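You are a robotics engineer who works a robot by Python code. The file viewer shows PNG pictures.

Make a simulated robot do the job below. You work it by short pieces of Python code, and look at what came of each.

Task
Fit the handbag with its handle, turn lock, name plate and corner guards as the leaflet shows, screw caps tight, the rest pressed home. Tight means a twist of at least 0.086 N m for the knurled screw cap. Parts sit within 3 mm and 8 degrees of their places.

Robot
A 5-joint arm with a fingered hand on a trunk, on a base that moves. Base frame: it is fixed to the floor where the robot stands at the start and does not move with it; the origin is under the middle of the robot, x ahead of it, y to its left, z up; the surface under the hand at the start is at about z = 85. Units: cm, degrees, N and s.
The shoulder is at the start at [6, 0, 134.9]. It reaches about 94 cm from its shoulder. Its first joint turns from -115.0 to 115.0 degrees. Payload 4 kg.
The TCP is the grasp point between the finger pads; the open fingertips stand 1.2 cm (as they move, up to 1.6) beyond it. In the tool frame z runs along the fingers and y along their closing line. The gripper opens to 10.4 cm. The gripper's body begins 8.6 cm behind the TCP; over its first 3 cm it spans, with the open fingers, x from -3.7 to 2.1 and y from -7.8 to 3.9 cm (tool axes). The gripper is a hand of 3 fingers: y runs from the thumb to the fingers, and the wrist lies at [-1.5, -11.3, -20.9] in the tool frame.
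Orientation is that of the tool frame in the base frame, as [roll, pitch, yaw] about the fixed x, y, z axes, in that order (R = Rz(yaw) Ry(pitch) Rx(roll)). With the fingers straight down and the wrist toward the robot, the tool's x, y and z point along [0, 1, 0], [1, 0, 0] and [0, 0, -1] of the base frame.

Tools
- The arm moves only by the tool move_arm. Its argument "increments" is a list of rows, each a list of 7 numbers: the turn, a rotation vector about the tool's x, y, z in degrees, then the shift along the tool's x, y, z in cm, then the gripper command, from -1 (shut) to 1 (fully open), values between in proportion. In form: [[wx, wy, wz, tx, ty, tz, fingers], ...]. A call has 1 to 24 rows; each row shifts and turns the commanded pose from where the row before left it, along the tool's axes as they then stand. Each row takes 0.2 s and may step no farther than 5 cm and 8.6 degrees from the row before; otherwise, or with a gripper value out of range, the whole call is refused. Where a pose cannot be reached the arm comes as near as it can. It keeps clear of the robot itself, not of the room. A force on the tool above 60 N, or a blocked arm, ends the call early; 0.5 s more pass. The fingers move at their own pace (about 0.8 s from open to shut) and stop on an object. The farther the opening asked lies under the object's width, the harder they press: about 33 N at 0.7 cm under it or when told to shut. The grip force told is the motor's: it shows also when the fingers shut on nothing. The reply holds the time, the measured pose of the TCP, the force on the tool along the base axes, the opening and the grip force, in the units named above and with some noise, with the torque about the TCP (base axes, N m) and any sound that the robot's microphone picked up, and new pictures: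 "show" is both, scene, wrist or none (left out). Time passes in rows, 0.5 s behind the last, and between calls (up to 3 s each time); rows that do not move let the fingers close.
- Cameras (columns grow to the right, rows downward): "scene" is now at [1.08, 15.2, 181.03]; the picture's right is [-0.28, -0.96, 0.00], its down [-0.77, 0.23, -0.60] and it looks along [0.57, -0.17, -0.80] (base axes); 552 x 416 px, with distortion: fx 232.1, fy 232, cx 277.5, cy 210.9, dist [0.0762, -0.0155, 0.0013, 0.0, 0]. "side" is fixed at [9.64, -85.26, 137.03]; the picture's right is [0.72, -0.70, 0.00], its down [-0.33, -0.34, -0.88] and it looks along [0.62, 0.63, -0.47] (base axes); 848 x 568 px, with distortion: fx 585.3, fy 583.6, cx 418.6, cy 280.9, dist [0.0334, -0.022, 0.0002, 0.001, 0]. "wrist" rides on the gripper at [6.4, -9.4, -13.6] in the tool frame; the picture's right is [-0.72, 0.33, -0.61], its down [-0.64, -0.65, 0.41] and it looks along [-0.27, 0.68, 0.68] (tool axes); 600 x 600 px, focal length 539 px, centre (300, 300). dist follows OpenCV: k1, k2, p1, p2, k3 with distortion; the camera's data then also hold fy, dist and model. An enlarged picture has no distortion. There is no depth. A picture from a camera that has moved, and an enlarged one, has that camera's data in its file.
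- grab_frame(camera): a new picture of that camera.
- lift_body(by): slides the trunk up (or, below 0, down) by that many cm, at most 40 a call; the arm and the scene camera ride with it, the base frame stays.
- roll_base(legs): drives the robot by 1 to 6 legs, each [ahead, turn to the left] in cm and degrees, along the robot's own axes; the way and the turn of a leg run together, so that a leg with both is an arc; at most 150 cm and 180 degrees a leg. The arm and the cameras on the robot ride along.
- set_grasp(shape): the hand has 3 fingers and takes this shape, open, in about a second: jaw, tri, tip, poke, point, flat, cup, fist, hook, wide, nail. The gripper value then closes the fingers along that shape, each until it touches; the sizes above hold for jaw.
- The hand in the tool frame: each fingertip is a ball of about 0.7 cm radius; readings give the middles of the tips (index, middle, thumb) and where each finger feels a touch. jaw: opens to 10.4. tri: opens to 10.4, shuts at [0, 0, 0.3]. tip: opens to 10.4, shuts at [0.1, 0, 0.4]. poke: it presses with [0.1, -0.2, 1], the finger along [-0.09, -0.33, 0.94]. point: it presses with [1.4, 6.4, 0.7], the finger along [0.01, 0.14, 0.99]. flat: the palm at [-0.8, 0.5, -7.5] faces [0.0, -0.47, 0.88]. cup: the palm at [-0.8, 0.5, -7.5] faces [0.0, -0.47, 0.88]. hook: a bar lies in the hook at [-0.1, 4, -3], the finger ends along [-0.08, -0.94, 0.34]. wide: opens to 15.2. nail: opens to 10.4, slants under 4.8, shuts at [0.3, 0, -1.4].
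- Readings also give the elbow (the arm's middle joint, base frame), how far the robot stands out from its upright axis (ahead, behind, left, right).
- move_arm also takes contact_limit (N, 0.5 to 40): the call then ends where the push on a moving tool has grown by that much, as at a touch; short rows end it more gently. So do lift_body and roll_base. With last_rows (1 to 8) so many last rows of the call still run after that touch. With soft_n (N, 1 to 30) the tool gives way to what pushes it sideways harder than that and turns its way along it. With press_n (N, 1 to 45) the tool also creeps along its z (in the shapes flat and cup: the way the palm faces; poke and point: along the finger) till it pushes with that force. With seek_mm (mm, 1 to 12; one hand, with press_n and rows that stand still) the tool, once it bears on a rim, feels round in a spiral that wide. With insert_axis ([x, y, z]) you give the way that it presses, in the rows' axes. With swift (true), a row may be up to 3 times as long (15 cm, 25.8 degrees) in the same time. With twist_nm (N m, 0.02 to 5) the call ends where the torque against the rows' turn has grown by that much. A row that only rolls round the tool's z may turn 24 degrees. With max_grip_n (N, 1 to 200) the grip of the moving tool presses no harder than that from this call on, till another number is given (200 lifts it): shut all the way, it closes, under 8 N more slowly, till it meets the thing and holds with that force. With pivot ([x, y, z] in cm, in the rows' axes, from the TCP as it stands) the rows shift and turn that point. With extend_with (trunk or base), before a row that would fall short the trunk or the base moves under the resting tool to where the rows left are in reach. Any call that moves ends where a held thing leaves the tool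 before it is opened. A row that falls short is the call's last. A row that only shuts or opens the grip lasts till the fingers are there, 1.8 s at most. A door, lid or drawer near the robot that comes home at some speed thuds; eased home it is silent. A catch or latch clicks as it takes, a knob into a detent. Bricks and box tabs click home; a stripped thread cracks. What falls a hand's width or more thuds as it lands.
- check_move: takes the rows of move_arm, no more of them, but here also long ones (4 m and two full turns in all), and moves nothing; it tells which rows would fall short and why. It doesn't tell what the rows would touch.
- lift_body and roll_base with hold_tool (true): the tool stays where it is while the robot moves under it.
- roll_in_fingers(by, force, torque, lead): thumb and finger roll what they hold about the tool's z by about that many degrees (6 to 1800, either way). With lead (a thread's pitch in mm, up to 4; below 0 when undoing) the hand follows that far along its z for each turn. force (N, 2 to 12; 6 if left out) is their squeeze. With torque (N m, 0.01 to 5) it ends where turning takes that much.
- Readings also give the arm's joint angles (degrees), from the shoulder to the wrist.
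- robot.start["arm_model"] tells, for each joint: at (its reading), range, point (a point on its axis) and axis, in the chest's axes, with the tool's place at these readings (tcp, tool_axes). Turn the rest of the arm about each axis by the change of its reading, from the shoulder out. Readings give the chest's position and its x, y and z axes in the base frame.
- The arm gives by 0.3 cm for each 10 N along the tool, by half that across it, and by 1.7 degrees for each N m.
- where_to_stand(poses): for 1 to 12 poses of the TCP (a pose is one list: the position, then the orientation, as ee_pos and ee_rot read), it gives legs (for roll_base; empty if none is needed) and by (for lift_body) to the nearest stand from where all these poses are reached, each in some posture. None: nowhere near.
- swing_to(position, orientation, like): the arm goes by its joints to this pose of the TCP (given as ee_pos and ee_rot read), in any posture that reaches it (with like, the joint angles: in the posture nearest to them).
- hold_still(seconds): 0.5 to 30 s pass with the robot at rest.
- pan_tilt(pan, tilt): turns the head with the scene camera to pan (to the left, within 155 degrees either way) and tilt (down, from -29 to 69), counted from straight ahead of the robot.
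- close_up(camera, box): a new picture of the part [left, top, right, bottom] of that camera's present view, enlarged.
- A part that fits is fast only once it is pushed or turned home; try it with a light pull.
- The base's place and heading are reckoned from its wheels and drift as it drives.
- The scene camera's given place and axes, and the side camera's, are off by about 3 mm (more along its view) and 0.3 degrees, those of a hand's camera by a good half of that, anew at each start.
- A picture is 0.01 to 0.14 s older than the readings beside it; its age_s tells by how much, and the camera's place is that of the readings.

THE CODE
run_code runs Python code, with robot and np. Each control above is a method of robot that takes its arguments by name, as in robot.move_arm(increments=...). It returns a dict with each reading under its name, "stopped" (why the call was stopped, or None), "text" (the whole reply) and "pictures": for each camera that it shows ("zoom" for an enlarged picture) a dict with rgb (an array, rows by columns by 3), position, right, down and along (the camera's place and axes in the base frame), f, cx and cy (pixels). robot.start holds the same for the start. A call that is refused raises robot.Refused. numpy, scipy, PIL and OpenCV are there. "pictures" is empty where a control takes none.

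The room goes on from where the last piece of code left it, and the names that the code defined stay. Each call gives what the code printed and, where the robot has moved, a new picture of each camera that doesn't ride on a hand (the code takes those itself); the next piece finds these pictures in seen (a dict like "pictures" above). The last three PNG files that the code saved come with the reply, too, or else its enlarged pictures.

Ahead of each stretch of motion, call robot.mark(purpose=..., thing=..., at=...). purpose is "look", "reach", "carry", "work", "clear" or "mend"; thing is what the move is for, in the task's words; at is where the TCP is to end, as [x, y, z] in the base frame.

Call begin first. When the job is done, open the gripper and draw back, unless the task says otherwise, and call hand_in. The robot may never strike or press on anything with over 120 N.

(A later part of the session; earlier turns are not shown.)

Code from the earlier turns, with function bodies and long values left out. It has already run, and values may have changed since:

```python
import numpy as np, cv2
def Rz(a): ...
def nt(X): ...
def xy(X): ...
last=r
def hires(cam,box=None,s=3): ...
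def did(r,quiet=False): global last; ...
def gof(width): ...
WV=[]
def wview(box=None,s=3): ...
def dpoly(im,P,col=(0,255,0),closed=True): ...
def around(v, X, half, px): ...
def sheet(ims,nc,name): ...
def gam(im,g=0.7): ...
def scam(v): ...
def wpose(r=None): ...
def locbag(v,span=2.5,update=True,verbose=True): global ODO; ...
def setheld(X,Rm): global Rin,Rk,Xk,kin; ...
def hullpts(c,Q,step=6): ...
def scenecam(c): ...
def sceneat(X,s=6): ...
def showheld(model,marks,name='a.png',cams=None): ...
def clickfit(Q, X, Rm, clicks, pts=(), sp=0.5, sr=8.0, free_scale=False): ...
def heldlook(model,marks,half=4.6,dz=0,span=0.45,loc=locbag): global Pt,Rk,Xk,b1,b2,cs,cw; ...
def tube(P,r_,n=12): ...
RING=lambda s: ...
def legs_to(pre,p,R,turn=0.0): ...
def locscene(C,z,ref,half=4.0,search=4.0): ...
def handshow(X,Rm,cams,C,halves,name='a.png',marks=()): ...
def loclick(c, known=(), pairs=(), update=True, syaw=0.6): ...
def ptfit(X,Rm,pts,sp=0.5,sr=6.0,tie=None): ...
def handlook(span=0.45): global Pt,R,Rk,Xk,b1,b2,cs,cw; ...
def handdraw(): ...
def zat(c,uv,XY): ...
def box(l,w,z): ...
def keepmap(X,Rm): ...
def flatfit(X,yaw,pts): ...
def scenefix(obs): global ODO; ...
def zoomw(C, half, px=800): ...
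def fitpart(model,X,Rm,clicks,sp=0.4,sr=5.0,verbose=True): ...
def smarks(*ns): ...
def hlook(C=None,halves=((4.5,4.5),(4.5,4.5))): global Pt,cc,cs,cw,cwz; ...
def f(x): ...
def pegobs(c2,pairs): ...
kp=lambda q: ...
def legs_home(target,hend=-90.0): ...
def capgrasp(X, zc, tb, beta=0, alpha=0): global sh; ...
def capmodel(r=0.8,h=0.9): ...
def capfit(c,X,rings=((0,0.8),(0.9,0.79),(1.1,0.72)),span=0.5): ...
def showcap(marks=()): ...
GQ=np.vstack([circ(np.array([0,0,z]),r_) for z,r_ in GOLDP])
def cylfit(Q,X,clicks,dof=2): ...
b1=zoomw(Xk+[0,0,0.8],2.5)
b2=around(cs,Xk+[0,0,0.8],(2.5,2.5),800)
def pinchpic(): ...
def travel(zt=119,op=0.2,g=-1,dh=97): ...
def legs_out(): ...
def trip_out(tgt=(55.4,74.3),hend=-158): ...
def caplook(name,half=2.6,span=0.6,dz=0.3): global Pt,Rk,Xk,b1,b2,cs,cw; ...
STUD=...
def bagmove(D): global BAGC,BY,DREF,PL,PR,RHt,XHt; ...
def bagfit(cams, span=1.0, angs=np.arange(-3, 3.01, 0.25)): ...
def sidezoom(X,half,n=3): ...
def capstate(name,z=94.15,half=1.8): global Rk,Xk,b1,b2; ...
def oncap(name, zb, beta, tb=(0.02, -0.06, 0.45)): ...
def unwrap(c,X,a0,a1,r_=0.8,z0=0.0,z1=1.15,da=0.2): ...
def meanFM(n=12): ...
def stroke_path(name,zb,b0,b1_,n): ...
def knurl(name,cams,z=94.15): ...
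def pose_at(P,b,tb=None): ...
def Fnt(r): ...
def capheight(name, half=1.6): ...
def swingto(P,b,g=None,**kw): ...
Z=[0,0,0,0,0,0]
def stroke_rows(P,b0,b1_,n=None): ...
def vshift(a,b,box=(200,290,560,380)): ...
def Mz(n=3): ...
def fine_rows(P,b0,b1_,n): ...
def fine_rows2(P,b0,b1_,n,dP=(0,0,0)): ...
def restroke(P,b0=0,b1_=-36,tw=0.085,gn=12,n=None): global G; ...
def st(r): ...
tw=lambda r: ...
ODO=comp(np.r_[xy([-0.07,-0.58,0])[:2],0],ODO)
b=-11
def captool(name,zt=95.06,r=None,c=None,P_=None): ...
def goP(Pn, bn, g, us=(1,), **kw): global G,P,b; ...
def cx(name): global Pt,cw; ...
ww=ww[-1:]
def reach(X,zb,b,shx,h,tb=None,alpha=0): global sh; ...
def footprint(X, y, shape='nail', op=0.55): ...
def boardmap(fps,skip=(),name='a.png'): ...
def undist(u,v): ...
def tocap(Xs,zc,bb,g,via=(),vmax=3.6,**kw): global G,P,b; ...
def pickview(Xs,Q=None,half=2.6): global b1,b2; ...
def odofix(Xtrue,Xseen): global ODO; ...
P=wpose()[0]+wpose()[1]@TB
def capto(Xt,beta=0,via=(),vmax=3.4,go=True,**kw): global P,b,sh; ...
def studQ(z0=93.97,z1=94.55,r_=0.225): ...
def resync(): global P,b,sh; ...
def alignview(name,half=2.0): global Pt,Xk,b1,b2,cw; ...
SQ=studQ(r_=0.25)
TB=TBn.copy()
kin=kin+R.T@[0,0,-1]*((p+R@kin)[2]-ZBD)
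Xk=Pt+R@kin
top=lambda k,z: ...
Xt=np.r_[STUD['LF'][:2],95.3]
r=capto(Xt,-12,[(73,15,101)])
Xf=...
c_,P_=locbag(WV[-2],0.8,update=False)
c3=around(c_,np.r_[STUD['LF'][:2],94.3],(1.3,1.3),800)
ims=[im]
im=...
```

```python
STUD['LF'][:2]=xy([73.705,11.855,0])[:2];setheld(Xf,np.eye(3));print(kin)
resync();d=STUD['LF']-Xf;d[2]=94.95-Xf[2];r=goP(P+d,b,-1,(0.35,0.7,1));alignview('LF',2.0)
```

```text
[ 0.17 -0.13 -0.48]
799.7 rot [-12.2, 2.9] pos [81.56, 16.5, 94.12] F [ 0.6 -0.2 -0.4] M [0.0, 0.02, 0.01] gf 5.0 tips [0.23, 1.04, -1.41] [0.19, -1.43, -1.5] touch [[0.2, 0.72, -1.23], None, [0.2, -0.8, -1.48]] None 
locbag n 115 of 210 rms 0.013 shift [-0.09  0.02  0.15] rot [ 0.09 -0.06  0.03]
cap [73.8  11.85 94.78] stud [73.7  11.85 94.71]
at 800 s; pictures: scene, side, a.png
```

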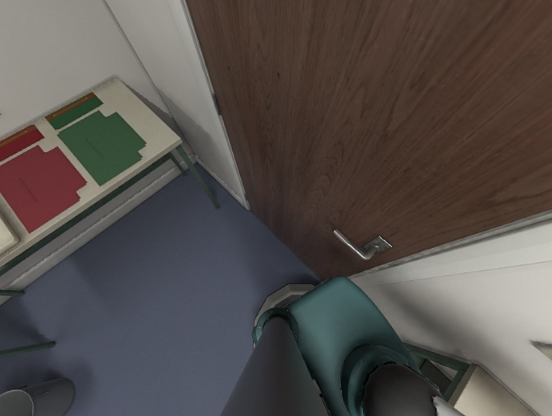

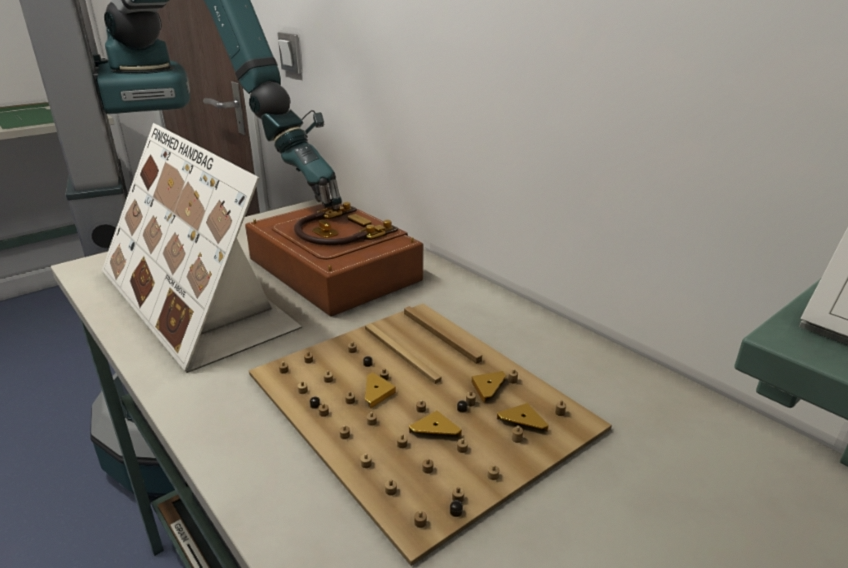

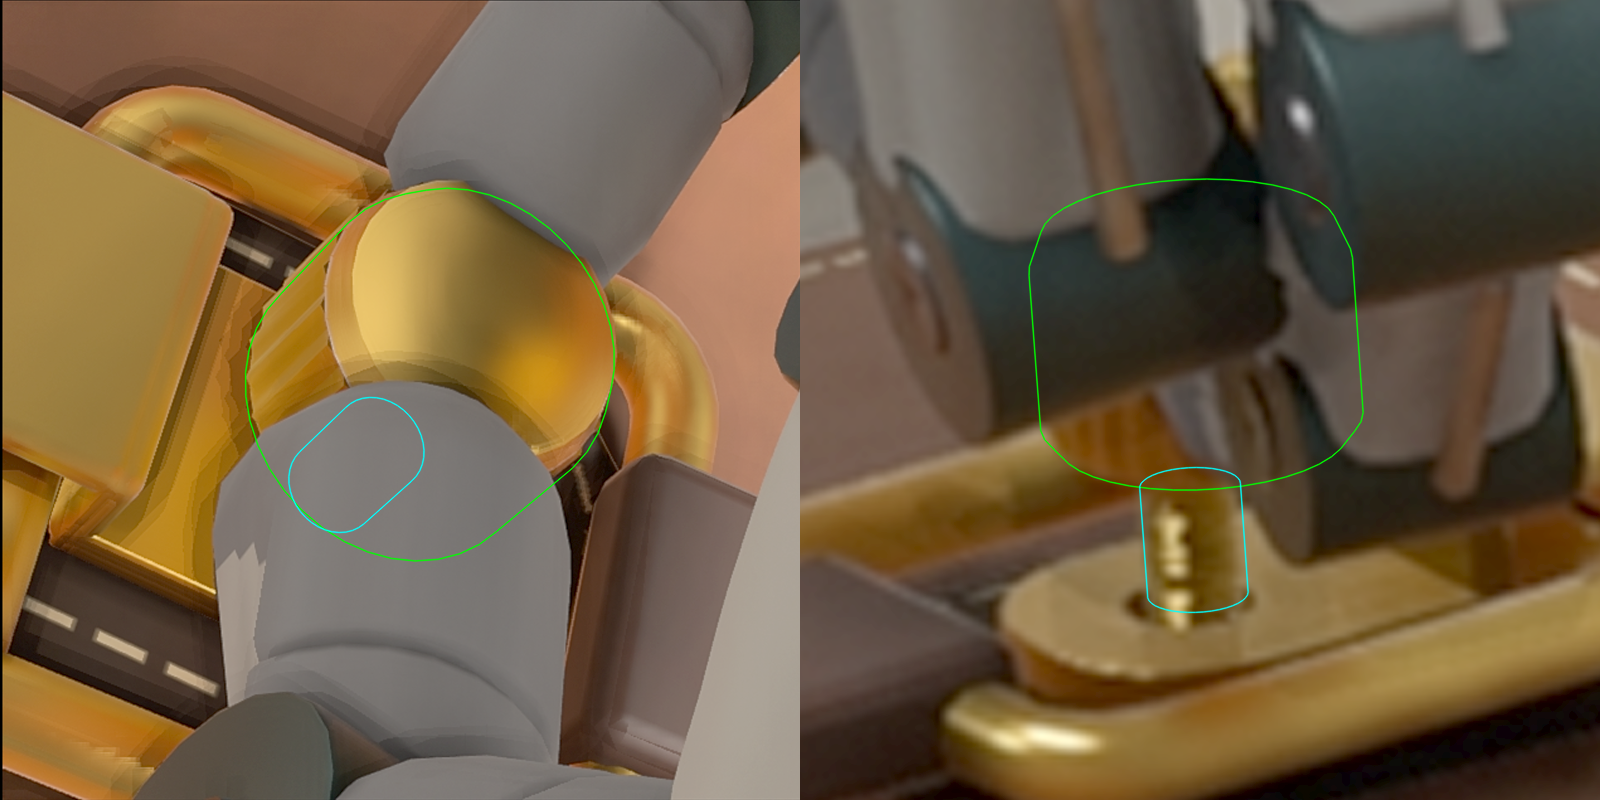

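```python
r=goP(P+xy([-0.1,0.03,0.03]),b,-1);v=wview();cw,Pt=locbag(v,1.0);Xk=Pt+wpose()[1]@kin;print(nt(Xk));d=nt(STUD['LF']-Xk)+[0,0.03,0];print(d)
dd=np.array([np.clip(d[0],-0.08,0.08),np.clip(d[1],-0.08,0.08),0])*0.7
r=goP(P+xy(dd+[0,0,-0.85]),b,-1,(0.12,0.25,0.4,0.54,0.66,0.78,0.89,1),contact_limit=1.5);alignview('LF',2.4)
```

```text
800.2 rot [-12.1, 2.9] pos [81.29, 16.42, 94.37] F [-0.4  0.1 -0.6] M [-0.03, 0.01, 0.01] gf 5.2 tips [0.23, 1.04, -1.41] [0.19, -1.43, -1.5] touch [[0.21, 0.69, -1.25], None, [0.23, -0.79, -1.48]] None 
locbag n 116 of 211 rms 0.013 shift [ 0.13 -0.03  0.02] rot [ 0.13 -0.1   0.02]
[73.78 11.86 94.81]
[-0.07  0.02 -0.1 ]
802.2 rot [-12.1, 2.9] pos [81.23, 16.38, 93.66] F [-0.  -0.2  0.1] M [-0.04, 0.01, 0.03] gf 4.9 tips [0.23, 1.04, -1.41] [0.19, -1.43, -1.5] touch [[0.14, 0.72, -1.08], None, [0.18, -0.8, -1.42]] stopped in row 8: the force on the tool changed by as much as was asked; the commanded pose now lies on the row's line, as far along as the tool got 
locbag n 115 of 204 rms 0.013 shift [-0.01  0.01  0.06] rot [ 0.09 -0.09 -0.01]
cap [73.68 11.83 94.15] stud [73.7  11.85 94.71]
at 802 s; pictures: scene, side, a.png
```

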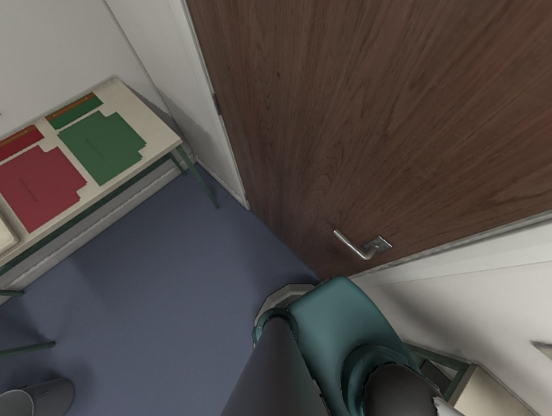

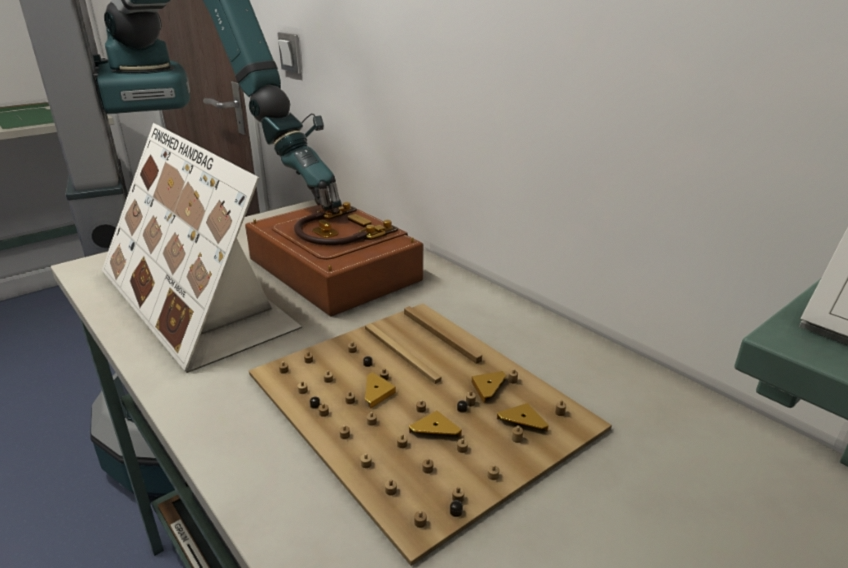

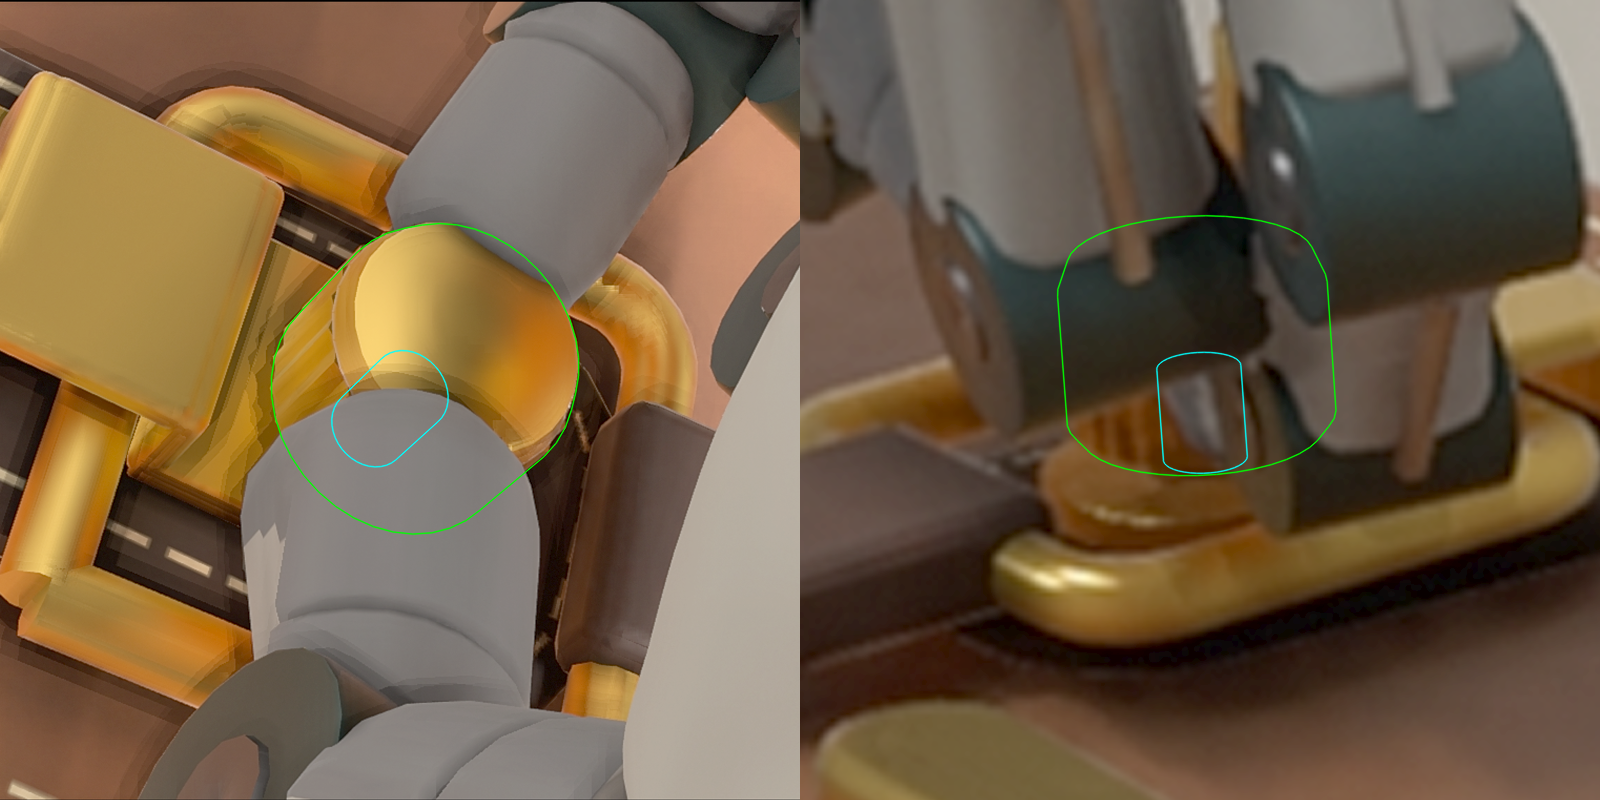

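```python
robot.mark(purpose='work',thing='knurled screw cap',at=[float(x) for x in last['ee_pos']])
resync();c=cx('LF');print(c,nt(P));G=gof(2.0)
r=did(robot.move_arm(increments=[Z+[G]]),True)
R=wpose()[1];r=goP(P+R@[c[0]-0.27,c[1]+0.12,0]*[1,1,0]*0.7,-3,G,(0.35,0.7,1));print(cx('LF'),captool('LF'))
Xc=np.r_[STUD['LF'][:2],94.65];sa=zoomw(Xc,1.8)
r=did(robot.roll_in_fingers(by=480,force=6));print(r['stopped'],r.get('heard'))
print(cx('LF'));capstate('LF',94.0,2.0)
```

```text
[ 0.41 -0.2  -1.42] [73.58 11.81 95.03]
804.5 rot [-2.6, 15.4] pos [81.19, 16.54, 93.53] F [ 0.4 -1.  -0.9] M [-0.02, 0.03, 0.01] gf 0.0 tips [0.29, 1.69, -1.33] [0.16, -1.8, -1.51] touch None None 
[ 0.38 -0.13 -1.42] (array([ 0.38, -0.13, -1.42]), 94.9)
t 831.0 pos [81.22, 16.57, 93.58] rot [-179.9, -2.8, 15.2] F [0.5, 0.4, -0.4] M [-0.01, 0.02, -0.02] w 2.0 gf 0.1 stop None
  q [65.3, 53.4, 0.0, 96.4, 0.0, -6.8, 4.6] base [53.66, 74.97, -5.5] chest [53.29, 75.08, 125.84] -5.65 tips [[0.3, 1.68, -1.46], [-0.88, -0.38, -5.02], [0.39, -1.71, -1.65]] {'mean force': [-0.09, -0.62, -0.02], 'stops so far': 3, 'fingers rolled': 428.0, 'strokes': 12}
None None
[ 0.34 -0.09 -1.42]
at 831 s; pictures: scene, side, a.png
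```

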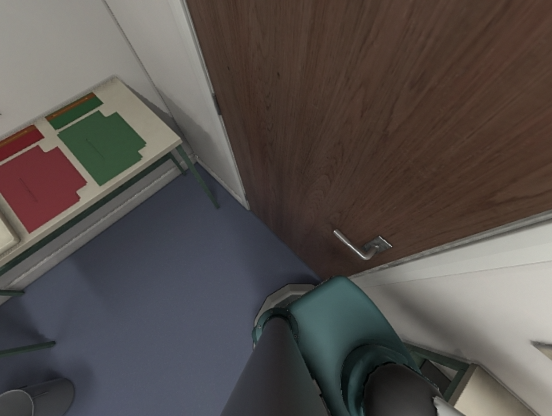

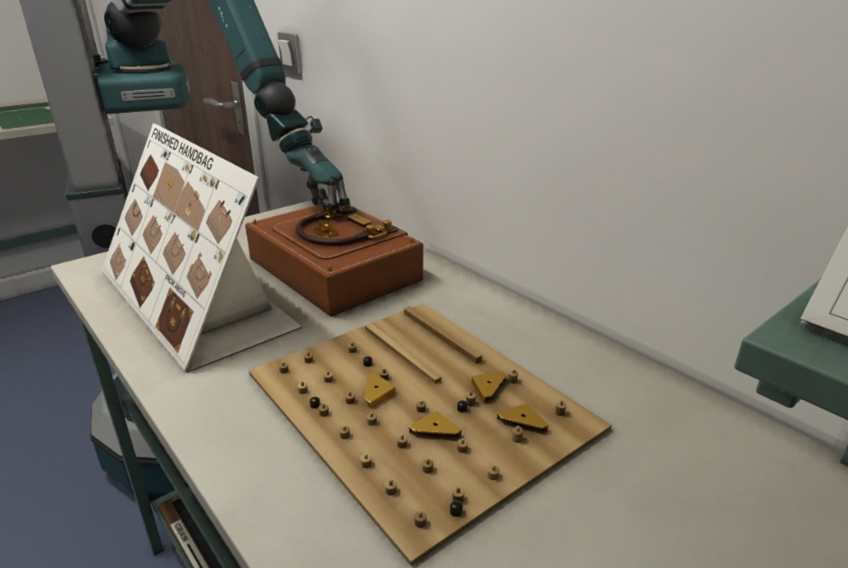

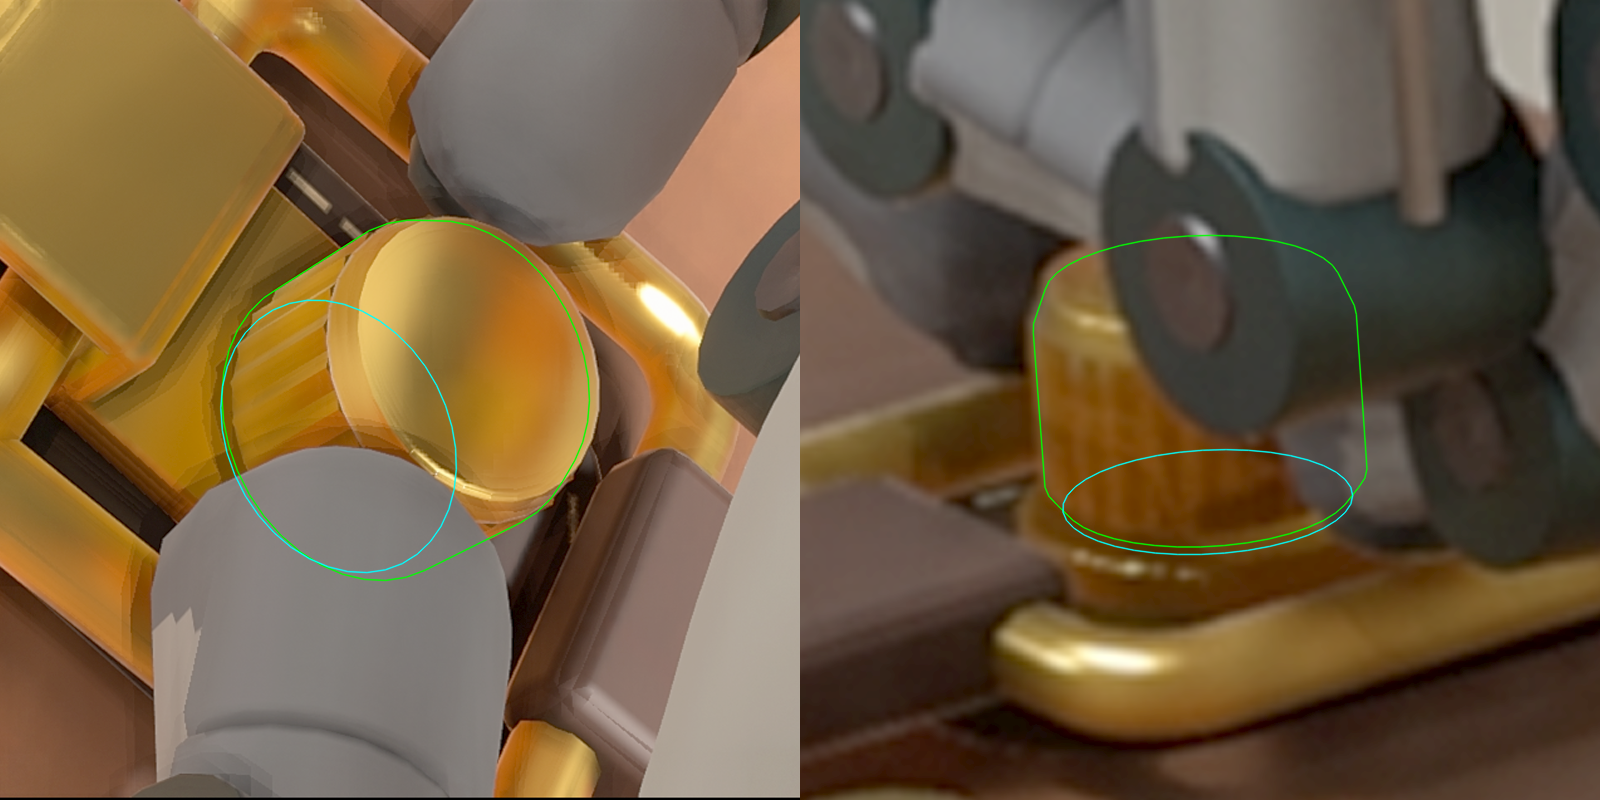

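```python
r=did(robot.roll_in_fingers(by=420,force=7));print(r['stopped'],r.get('heard'))
print(cx('LF'));capstate('LF',93.96,2.0)
```

```text
t 857.6 pos [81.2, 16.57, 93.58] rot [-179.9, -2.8, 15.2] F [0.9, 0.8, -0.4] M [0.01, 0.01, -0.02] w 1.87 gf 0.0 stop None
  q [65.3, 53.4, 0.0, 96.4, 0.0, -6.8, 4.6] base [53.66, 74.97, -5.6] chest [53.29, 75.08, 125.84] -5.66 tips [[0.71, 1.68, -1.26], [-0.88, -0.38, -5.02], [-0.14, -1.62, -1.57]] {'mean force': [-0.18, -1.23, 0.15], 'stops so far': 3, 'fingers rolled': 415.0, 'strokes': 12}
None None
[ 0.37 -0.1  -1.42]
at 858 s; pictures: scene, side, a.png
```

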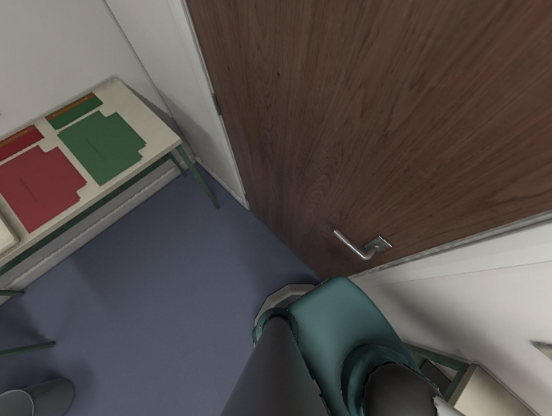

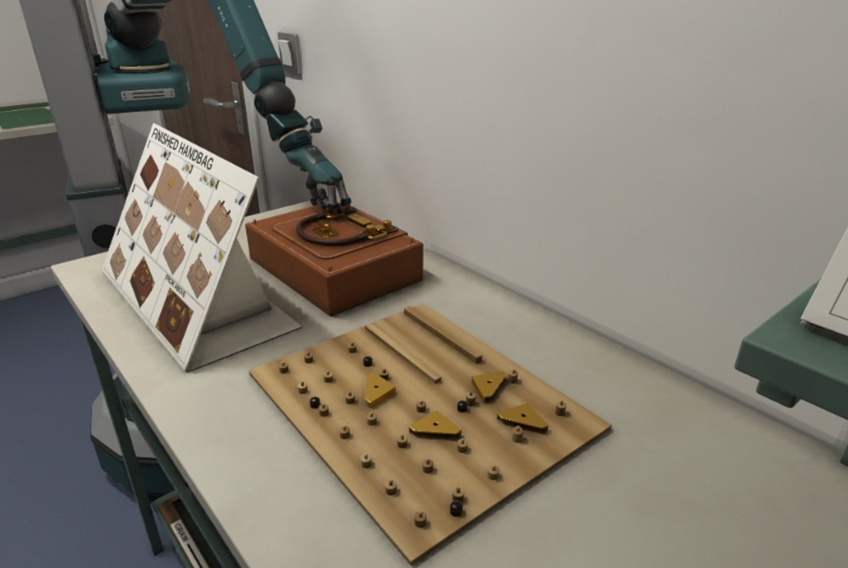

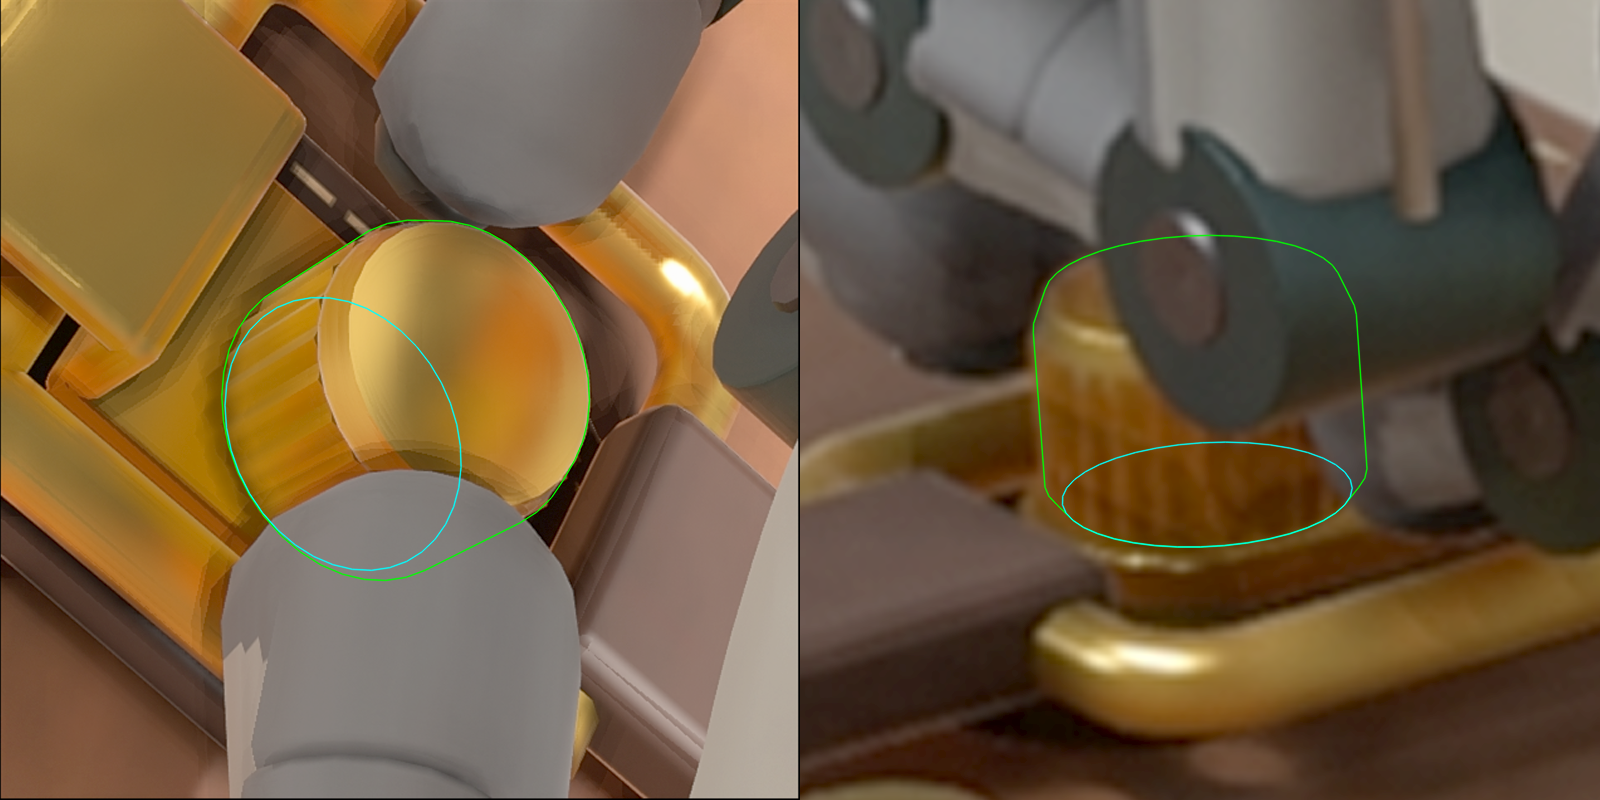

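```python
def tau(r,c=None):
    # torque about the cap's axis
    p,R=wpose(r);Q=Rz(ODO[2]);F=Q@np.array(r['force']);M=Q@np.array(r['moment']);x=R@(TB if c is None else c)/100
    return M[2]-np.cross(x,F)[2]
def tighten(name,bs,gn=30,goal=0.125,x0=0.3):
    global P,b,G,ww
    Xc=np.r_[STUD[name][:2],94.65];ww=[];T=[]
    for i,b2_ in enumerate(bs):
        c=cx(name);ww.append(zoomw(Xc,1.6));R=wpose()[1];F=Rz(ODO[2])@np.array(last['force']);ex=R[:,0]*[1,1,0];ey=R[:,1]*[1,1,0]
        dP=ex*np.clip(0.02*(F@ex)+0.3*(c[0]-x0),-0.09,0.09)+ey*np.clip(0.015*(F@ey),-0.06,0.06)+[0,0,np.clip(0.02*(F[2]-1),0,0.06)]
        r=goP(P+dP,b2_,-1,(0.33,0.67,1),twist_nm=0.09,max_grip_n=gn);T.append(tau(r));print('   cap x',c[0],'tau',round(T[-1],3))
        if r['stopped'] or tw(r)<2.1 or abs(Fnt(r)[0])>8 or T[-1]>goal+0.02 or (len(T)>1 and np.mean(T[-2:])>goal): break
    cx(name);ww.append(zoomw(Xc,1.6));X0=np.r_[STUD[name][:2],93.96]
    sheet([gam(unwrap(c,X0,-20,140)[40:250],0.55) for c in ww],1,'b.png');return r
def taumean(n=3):
    T=[tau(last)]+[tau(robot.hold_still(seconds=0.5)) for i in range(n)];print('tau',np.round(T,3),'mean',round(np.mean(T),3));return np.mean(T)
def regrip(name,bn,dz=0,gn=30,w=2.1,x0=0.3,y0=-0.1):
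    global G
    c=cx(name);R=wpose()[1];n=max(2,int(np.ceil(abs(bn-b)/4.5)))
    if G==-1: G=gof(w);did(robot.move_arm(increments=[Z+[G]]),True);d=0
    else: d=R@[c[0]-x0,c[1]-y0,0]*[1,1,0]*0.8
    r=goP(P+d+[0,0,dz],bn,gof(w),np.arange(1,n+1)/n);c=cx(name);print('   cap in tool',captool(name),nt(Pt+wpose()[1]@TB))
    if np.hypot(c[0]-x0,c[1]-y0)>0.17: R=wpose()[1];r=goP(P+R@[c[0]-x0,c[1]-y0,0]*[1,1,0]*0.8,bn,G)
    r=did(robot.move_arm(increments=[Z+[-1]],max_grip_n=7),True);G=-1;st(r)
    r=did(robot.move_arm(increments=[Z+[-1]],max_grip_n=gn),True);st(r);return r
resync();r=regrip('LF',8,0.1)
if tw(r)>2.1: r=tighten('LF',(2,-3.5,-9,-14,-19));taumean(2)
```

```text
858.7 rot [8.1, 30.5] pos [81.11, 16.29, 93.85] F [0.2 1.  0.5] M [-0.01, 0.0, -0.03] gf 0.1 tips [0.3, 1.67, -1.37] [0.21, -1.8, -1.51] touch None None 
   cap in tool (array([ 0.19, -0.11, -1.42]), 95.18) [73.8  11.94 95.23]
860.0 rot [8.0, 30.4] pos [81.11, 16.25, 93.86] F [-0.1 -1.  -0. ] M [0.0, 0.0, -0.05] gf 7.4 tips [0.31, 1.15, -1.44] [0.34, -1.39, -1.62] touch [[0.18, 0.68, -1.04], None, [0.26, -0.84, -1.16]] None 
860.7 rot [8.0, 30.4] pos [81.05, 16.23, 93.91] F [ 0.1 -1.7  1.6] M [-0.02, -0.05, -0.01] gf 29.5 tips [0.26, 1.2, -1.26] [0.11, -1.46, -1.54] touch [[0.1, 0.65, -0.76], None, [0.13, -0.85, -0.99]] None 
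861.7 rot [1.9, 21.8] pos [81.09, 16.26, 93.94] F [-2.2 -3.1  2.7] M [0.02, 0.02, -0.02] gf 29.3 tips [0.35, 1.09, -1.32] [0.11, -1.46, -1.54] touch [[0.01, 0.6, -0.74], None, [-0.02, -0.81, -0.86]] None 
   cap x 0.243 tau -0.015
862.7 rot [-3.7, 14.1] pos [81.17, 16.43, 93.87] F [-1.6 -2.3  5.1] M [-0.02, 0.05, -0.01] gf 29.9 tips [0.35, 1.09, -1.32] [0.11, -1.46, -1.54] touch [[0.07, 0.59, -0.8], None, [-0.1, -0.81, -0.96]] None 
   cap x 0.325 tau -0.008
863.6 rot [-9.0, 6.8] pos [81.27, 16.28, 93.9] F [-0.7 -0.5  1.8] M [0.01, 0.08, 0.03] gf 30.2 tips [0.35, 1.09, -1.32] [0.11, -1.46, -1.54] touch [[-0.01, 0.59, -0.8], None, [0.02, -0.87, -0.77]] None 
   cap x 0.358 tau 0.03
865.2 rot [-13.8, 0.7] pos [81.32, 16.31, 93.91] F [-5.1  0.2  1.7] M [-0.03, 0.04, 0.03] gf 29.9 tips [0.31, 1.07, -1.39] [0.36, -1.33, -1.56] touch [[0.03, 0.6, -0.79], None, [-0.05, -0.83, -0.76]] None 
   cap x 0.446 tau 0.024
866.0 rot [-19.0, -5.3] pos [81.31, 16.4, 93.87] F [-6.8 -0.4  2.4] M [0.0, 0.06, 0.02] gf 30.2 tips [0.31, 1.07, -1.39] [0.18, -1.31, -1.52] touch [[-0.08, 0.61, -0.77], None, [0.04, -0.95, -0.79]] None 
   cap x 0.517 tau 0.009
tau [ 0.01  0.02 -0.03] mean -0.0
at 867 s; pictures: scene, side, b.png
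```

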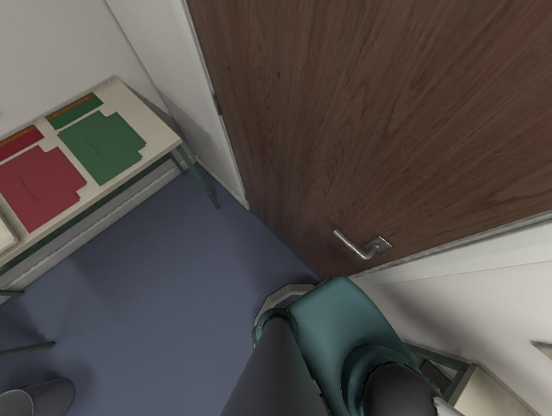

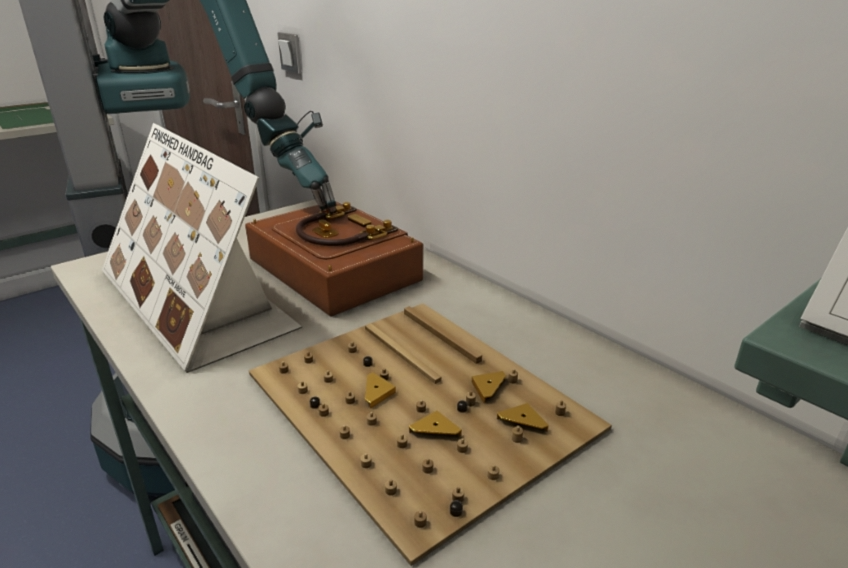

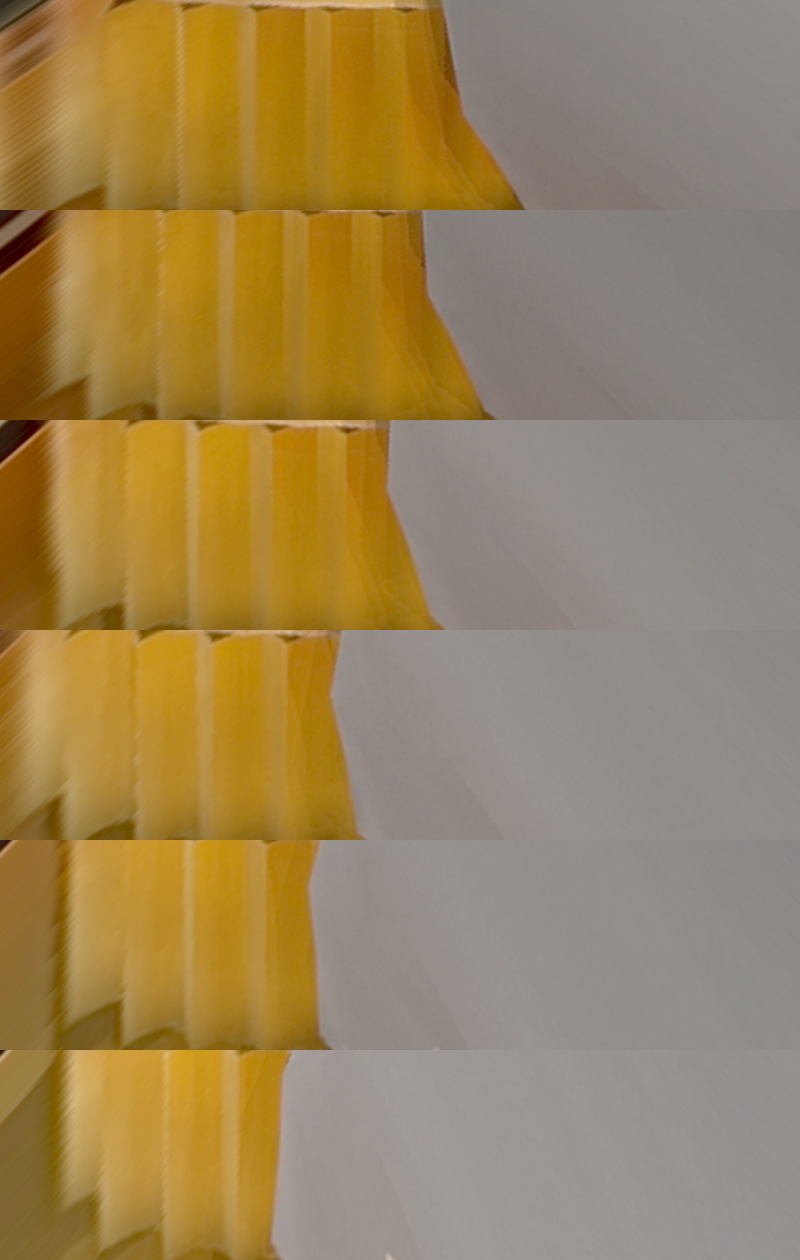

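```python
G=gof(2.1);r=did(robot.move_arm(increments=[Z+[G]],max_grip_n=7),True)
r=goP(P+[0,0,-0.05],-2,G,(0.25,0.5,0.75,1));c=cx('LF');print(captool('LF'),nt(Pt+wpose()[1]@TB))
if np.hypot(c[0]-0.27,c[1]+0.1)>0.15: R=wpose()[1];r=goP(P+R@[c[0]-0.27,c[1]+0.1,0]*[1,1,0]*0.8,b,G);c=cx('LF');print(c)
Xc=np.r_[STUD['LF'][:2],94.65];sa=sidezoom(Xc,1.6);wa=zoomw(Xc,1.6)
r=did(robot.roll_in_fingers(by=170,force=10));print(r['stopped'],r.get('heard'))
print(cx('LF'));sb=sidezoom(Xc,1.6);wb=zoomw(Xc,1.6);sheet([gam(c['rgb'],0.62) for c in (sa,sb,wa,wb)],2,'a.png')
```

```text
870.0 rot [-2.0, 16.3] pos [81.05, 16.43, 93.86] F [1.1 0.2 0. ] M [-0.01, -0.01, -0.02] gf 0.0 tips [0.17, 1.81, -1.44] [0.22, -1.81, -1.46] touch None None 
(array([ 0.48, -0.11, -1.42]), 95.23) [73.52 11.87 95.29]
870.5 rot [-2.3, 16.2] pos [81.18, 16.62, 93.79] F [ 0.6 -0.8  0.2] M [0.01, -0.03, 0.01] gf 0.1 tips [0.17, 1.81, -1.44] [0.22, -1.81, -1.46] touch None None 
[ 0.32 -0.2  -1.42]
t 881.7 pos [81.61, 16.66, 93.77] rot [-179.8, -1.9, 16.7] F [13.8, 6.4, -1.7] M [-0.07, 0.14, 0.11] w 1.69 gf 0.0 stop it turns too hard, or the strokes slip, at about 0.14 N m
  q [65.0, 53.3, 0.0, 96.2, 0.0, -6.1, 3.3] base [53.66, 74.97, -5.5] chest [53.38, 75.2, 125.91] -5.65 tips [[0.37, 1.09, -1.52], [-0.92, -0.27, -4.71], [0.4, -1.78, -1.55]] {'mean force': [0.41, -0.27, 0.44], 'touch': [[0.15, 0.74, -0.93], None, None], 'stops so far': 3, 'fingers rolled': 135.0, 'strokes': 4}
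it turns too hard, or the strokes slip, at about 0.14 N m None
[-0.24 -0.03 -1.42]
at 882 s; pictures: scene, side, a.png
```

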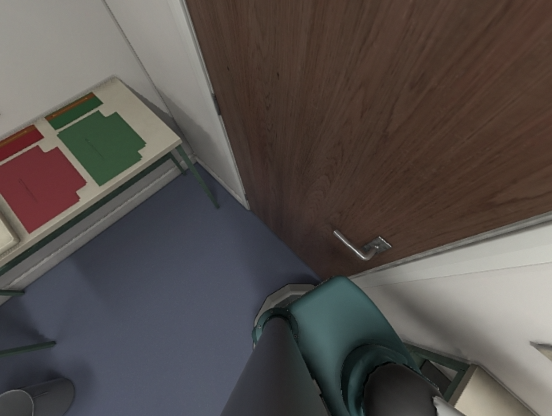

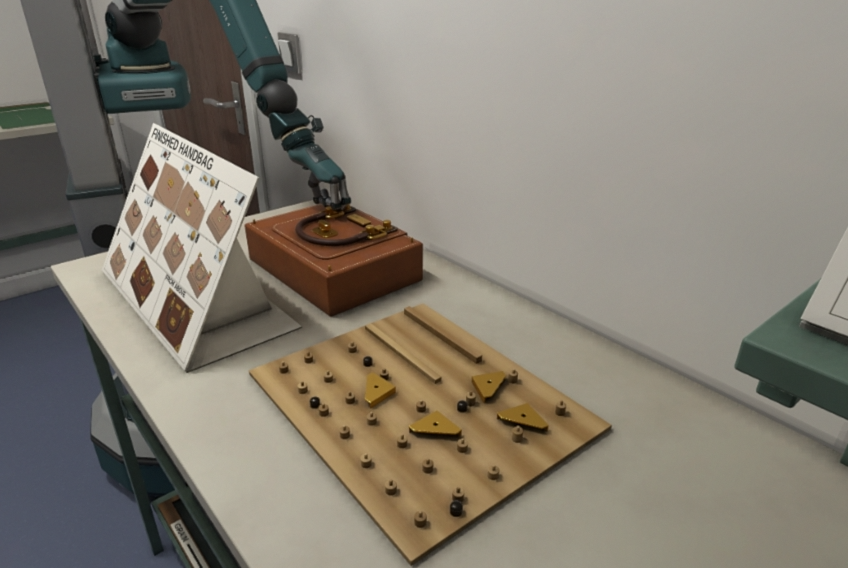

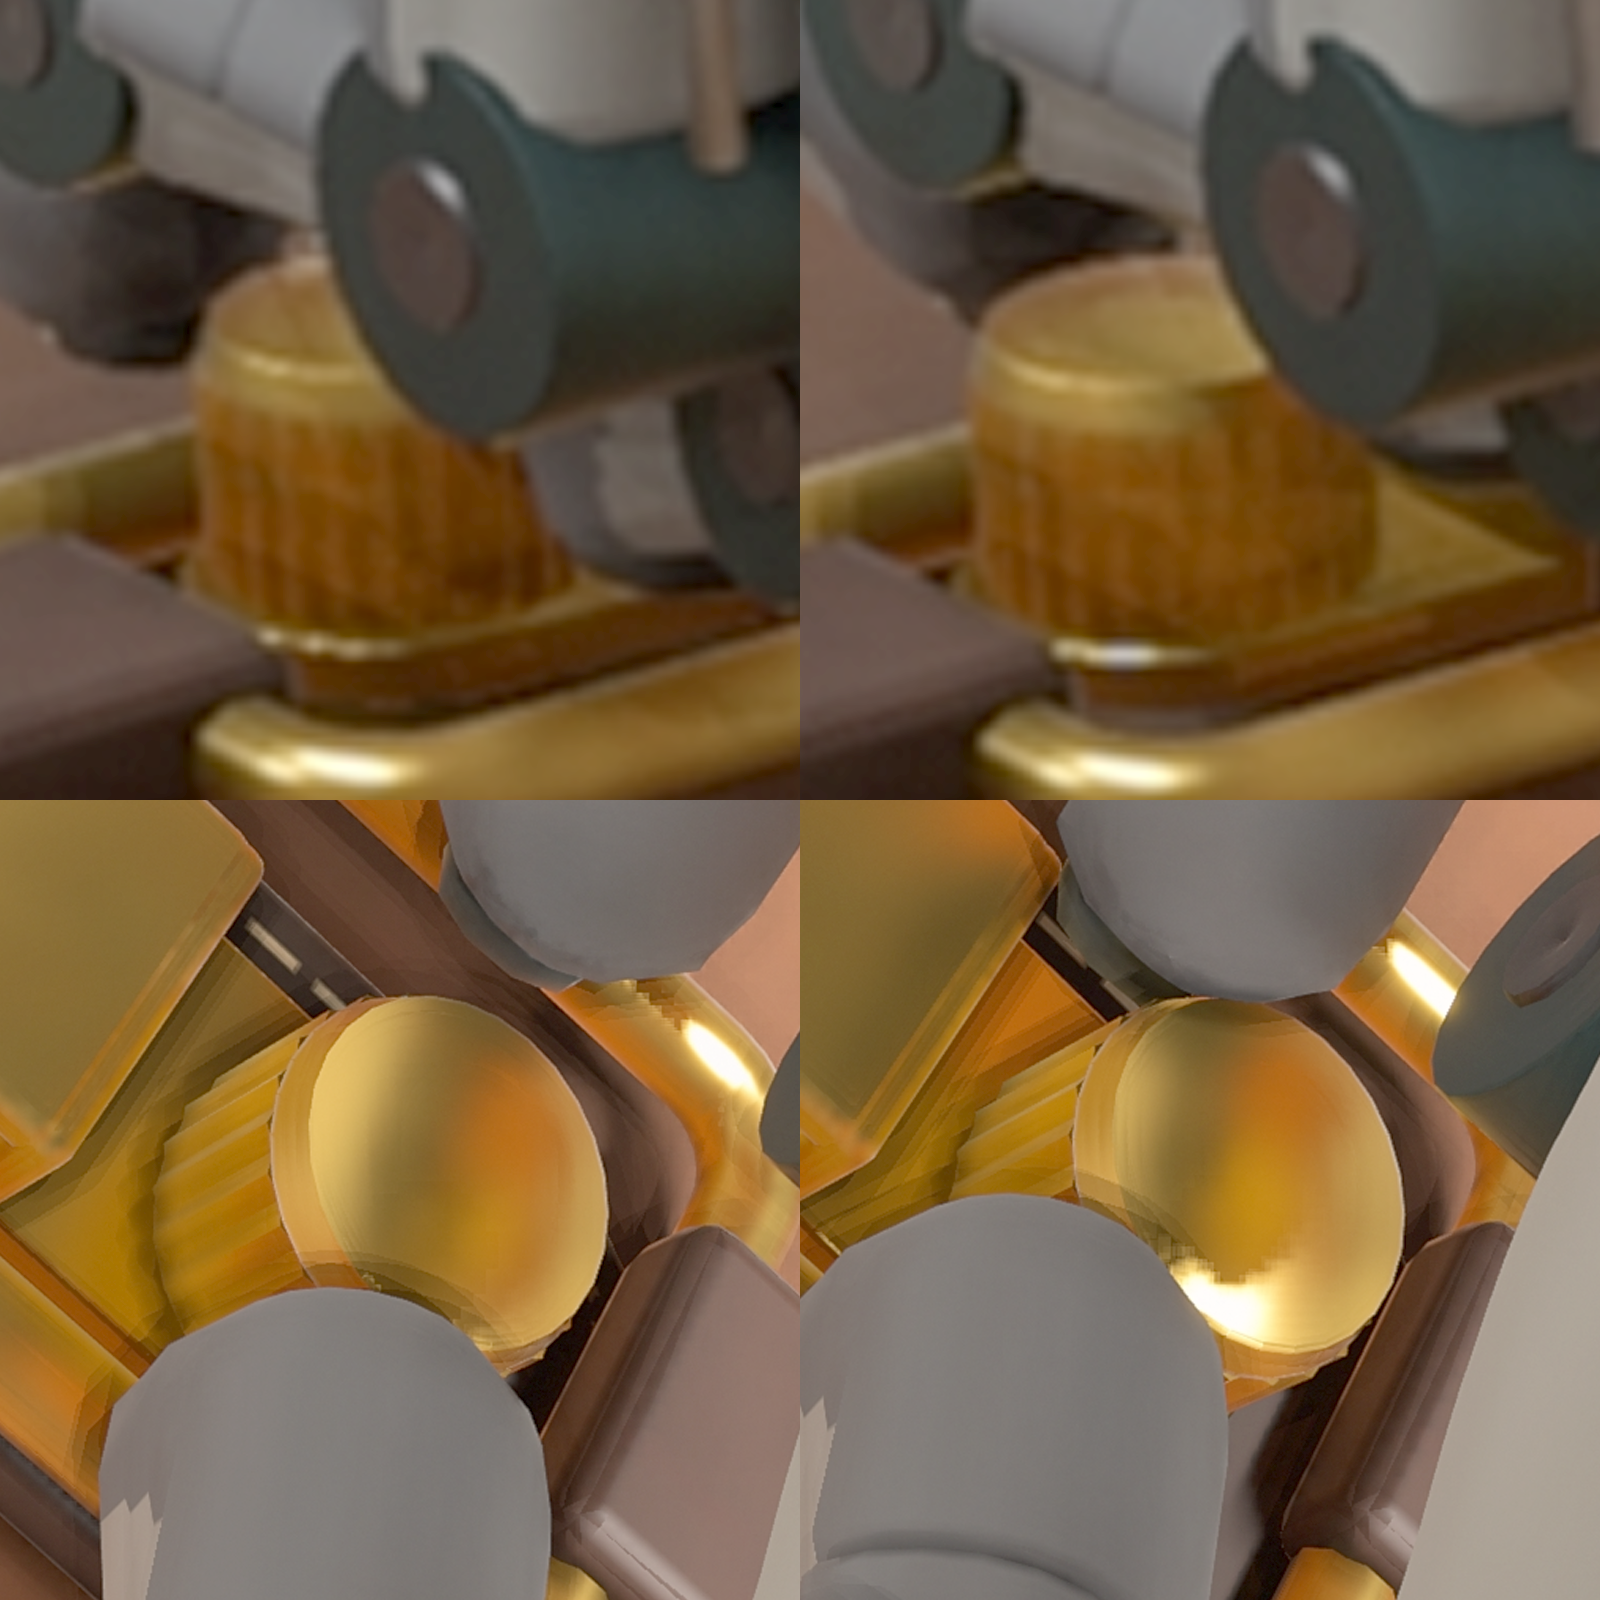

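```python
robot.mark(purpose='mend',thing='knurled screw cap',at=[float(x) for x in np.array(last['ee_pos'])+[0,0,0.7]])
r=goP(P+xy([0.45,0.15,0.7]),b,gof(2.5),(0.5,1))
D=bagfit([scam(hires('side',[235,185,440,320],6))],0.5,np.arange(-1.5,1.51,0.25))
```

```text
882.6 rot [-2.2, 16.6] pos [81.69, 16.66, 94.57] F [ 0.1 -0.5  0.3] M [-0.01, 0.01, 0.03] gf 0.1 tips [0.3, 2.03, -1.43] [0.19, -2.1, -1.46] touch None None 
bagfit n [308] rms 0.007 centre [-0.11 -0.02  0.  ] LB [-0.13  0.01  0.  ] an 0.19
at 883 s; pictures: scene, side, 4609_zoom.png, 4610_zoom.png, 4611_zoom.png
```

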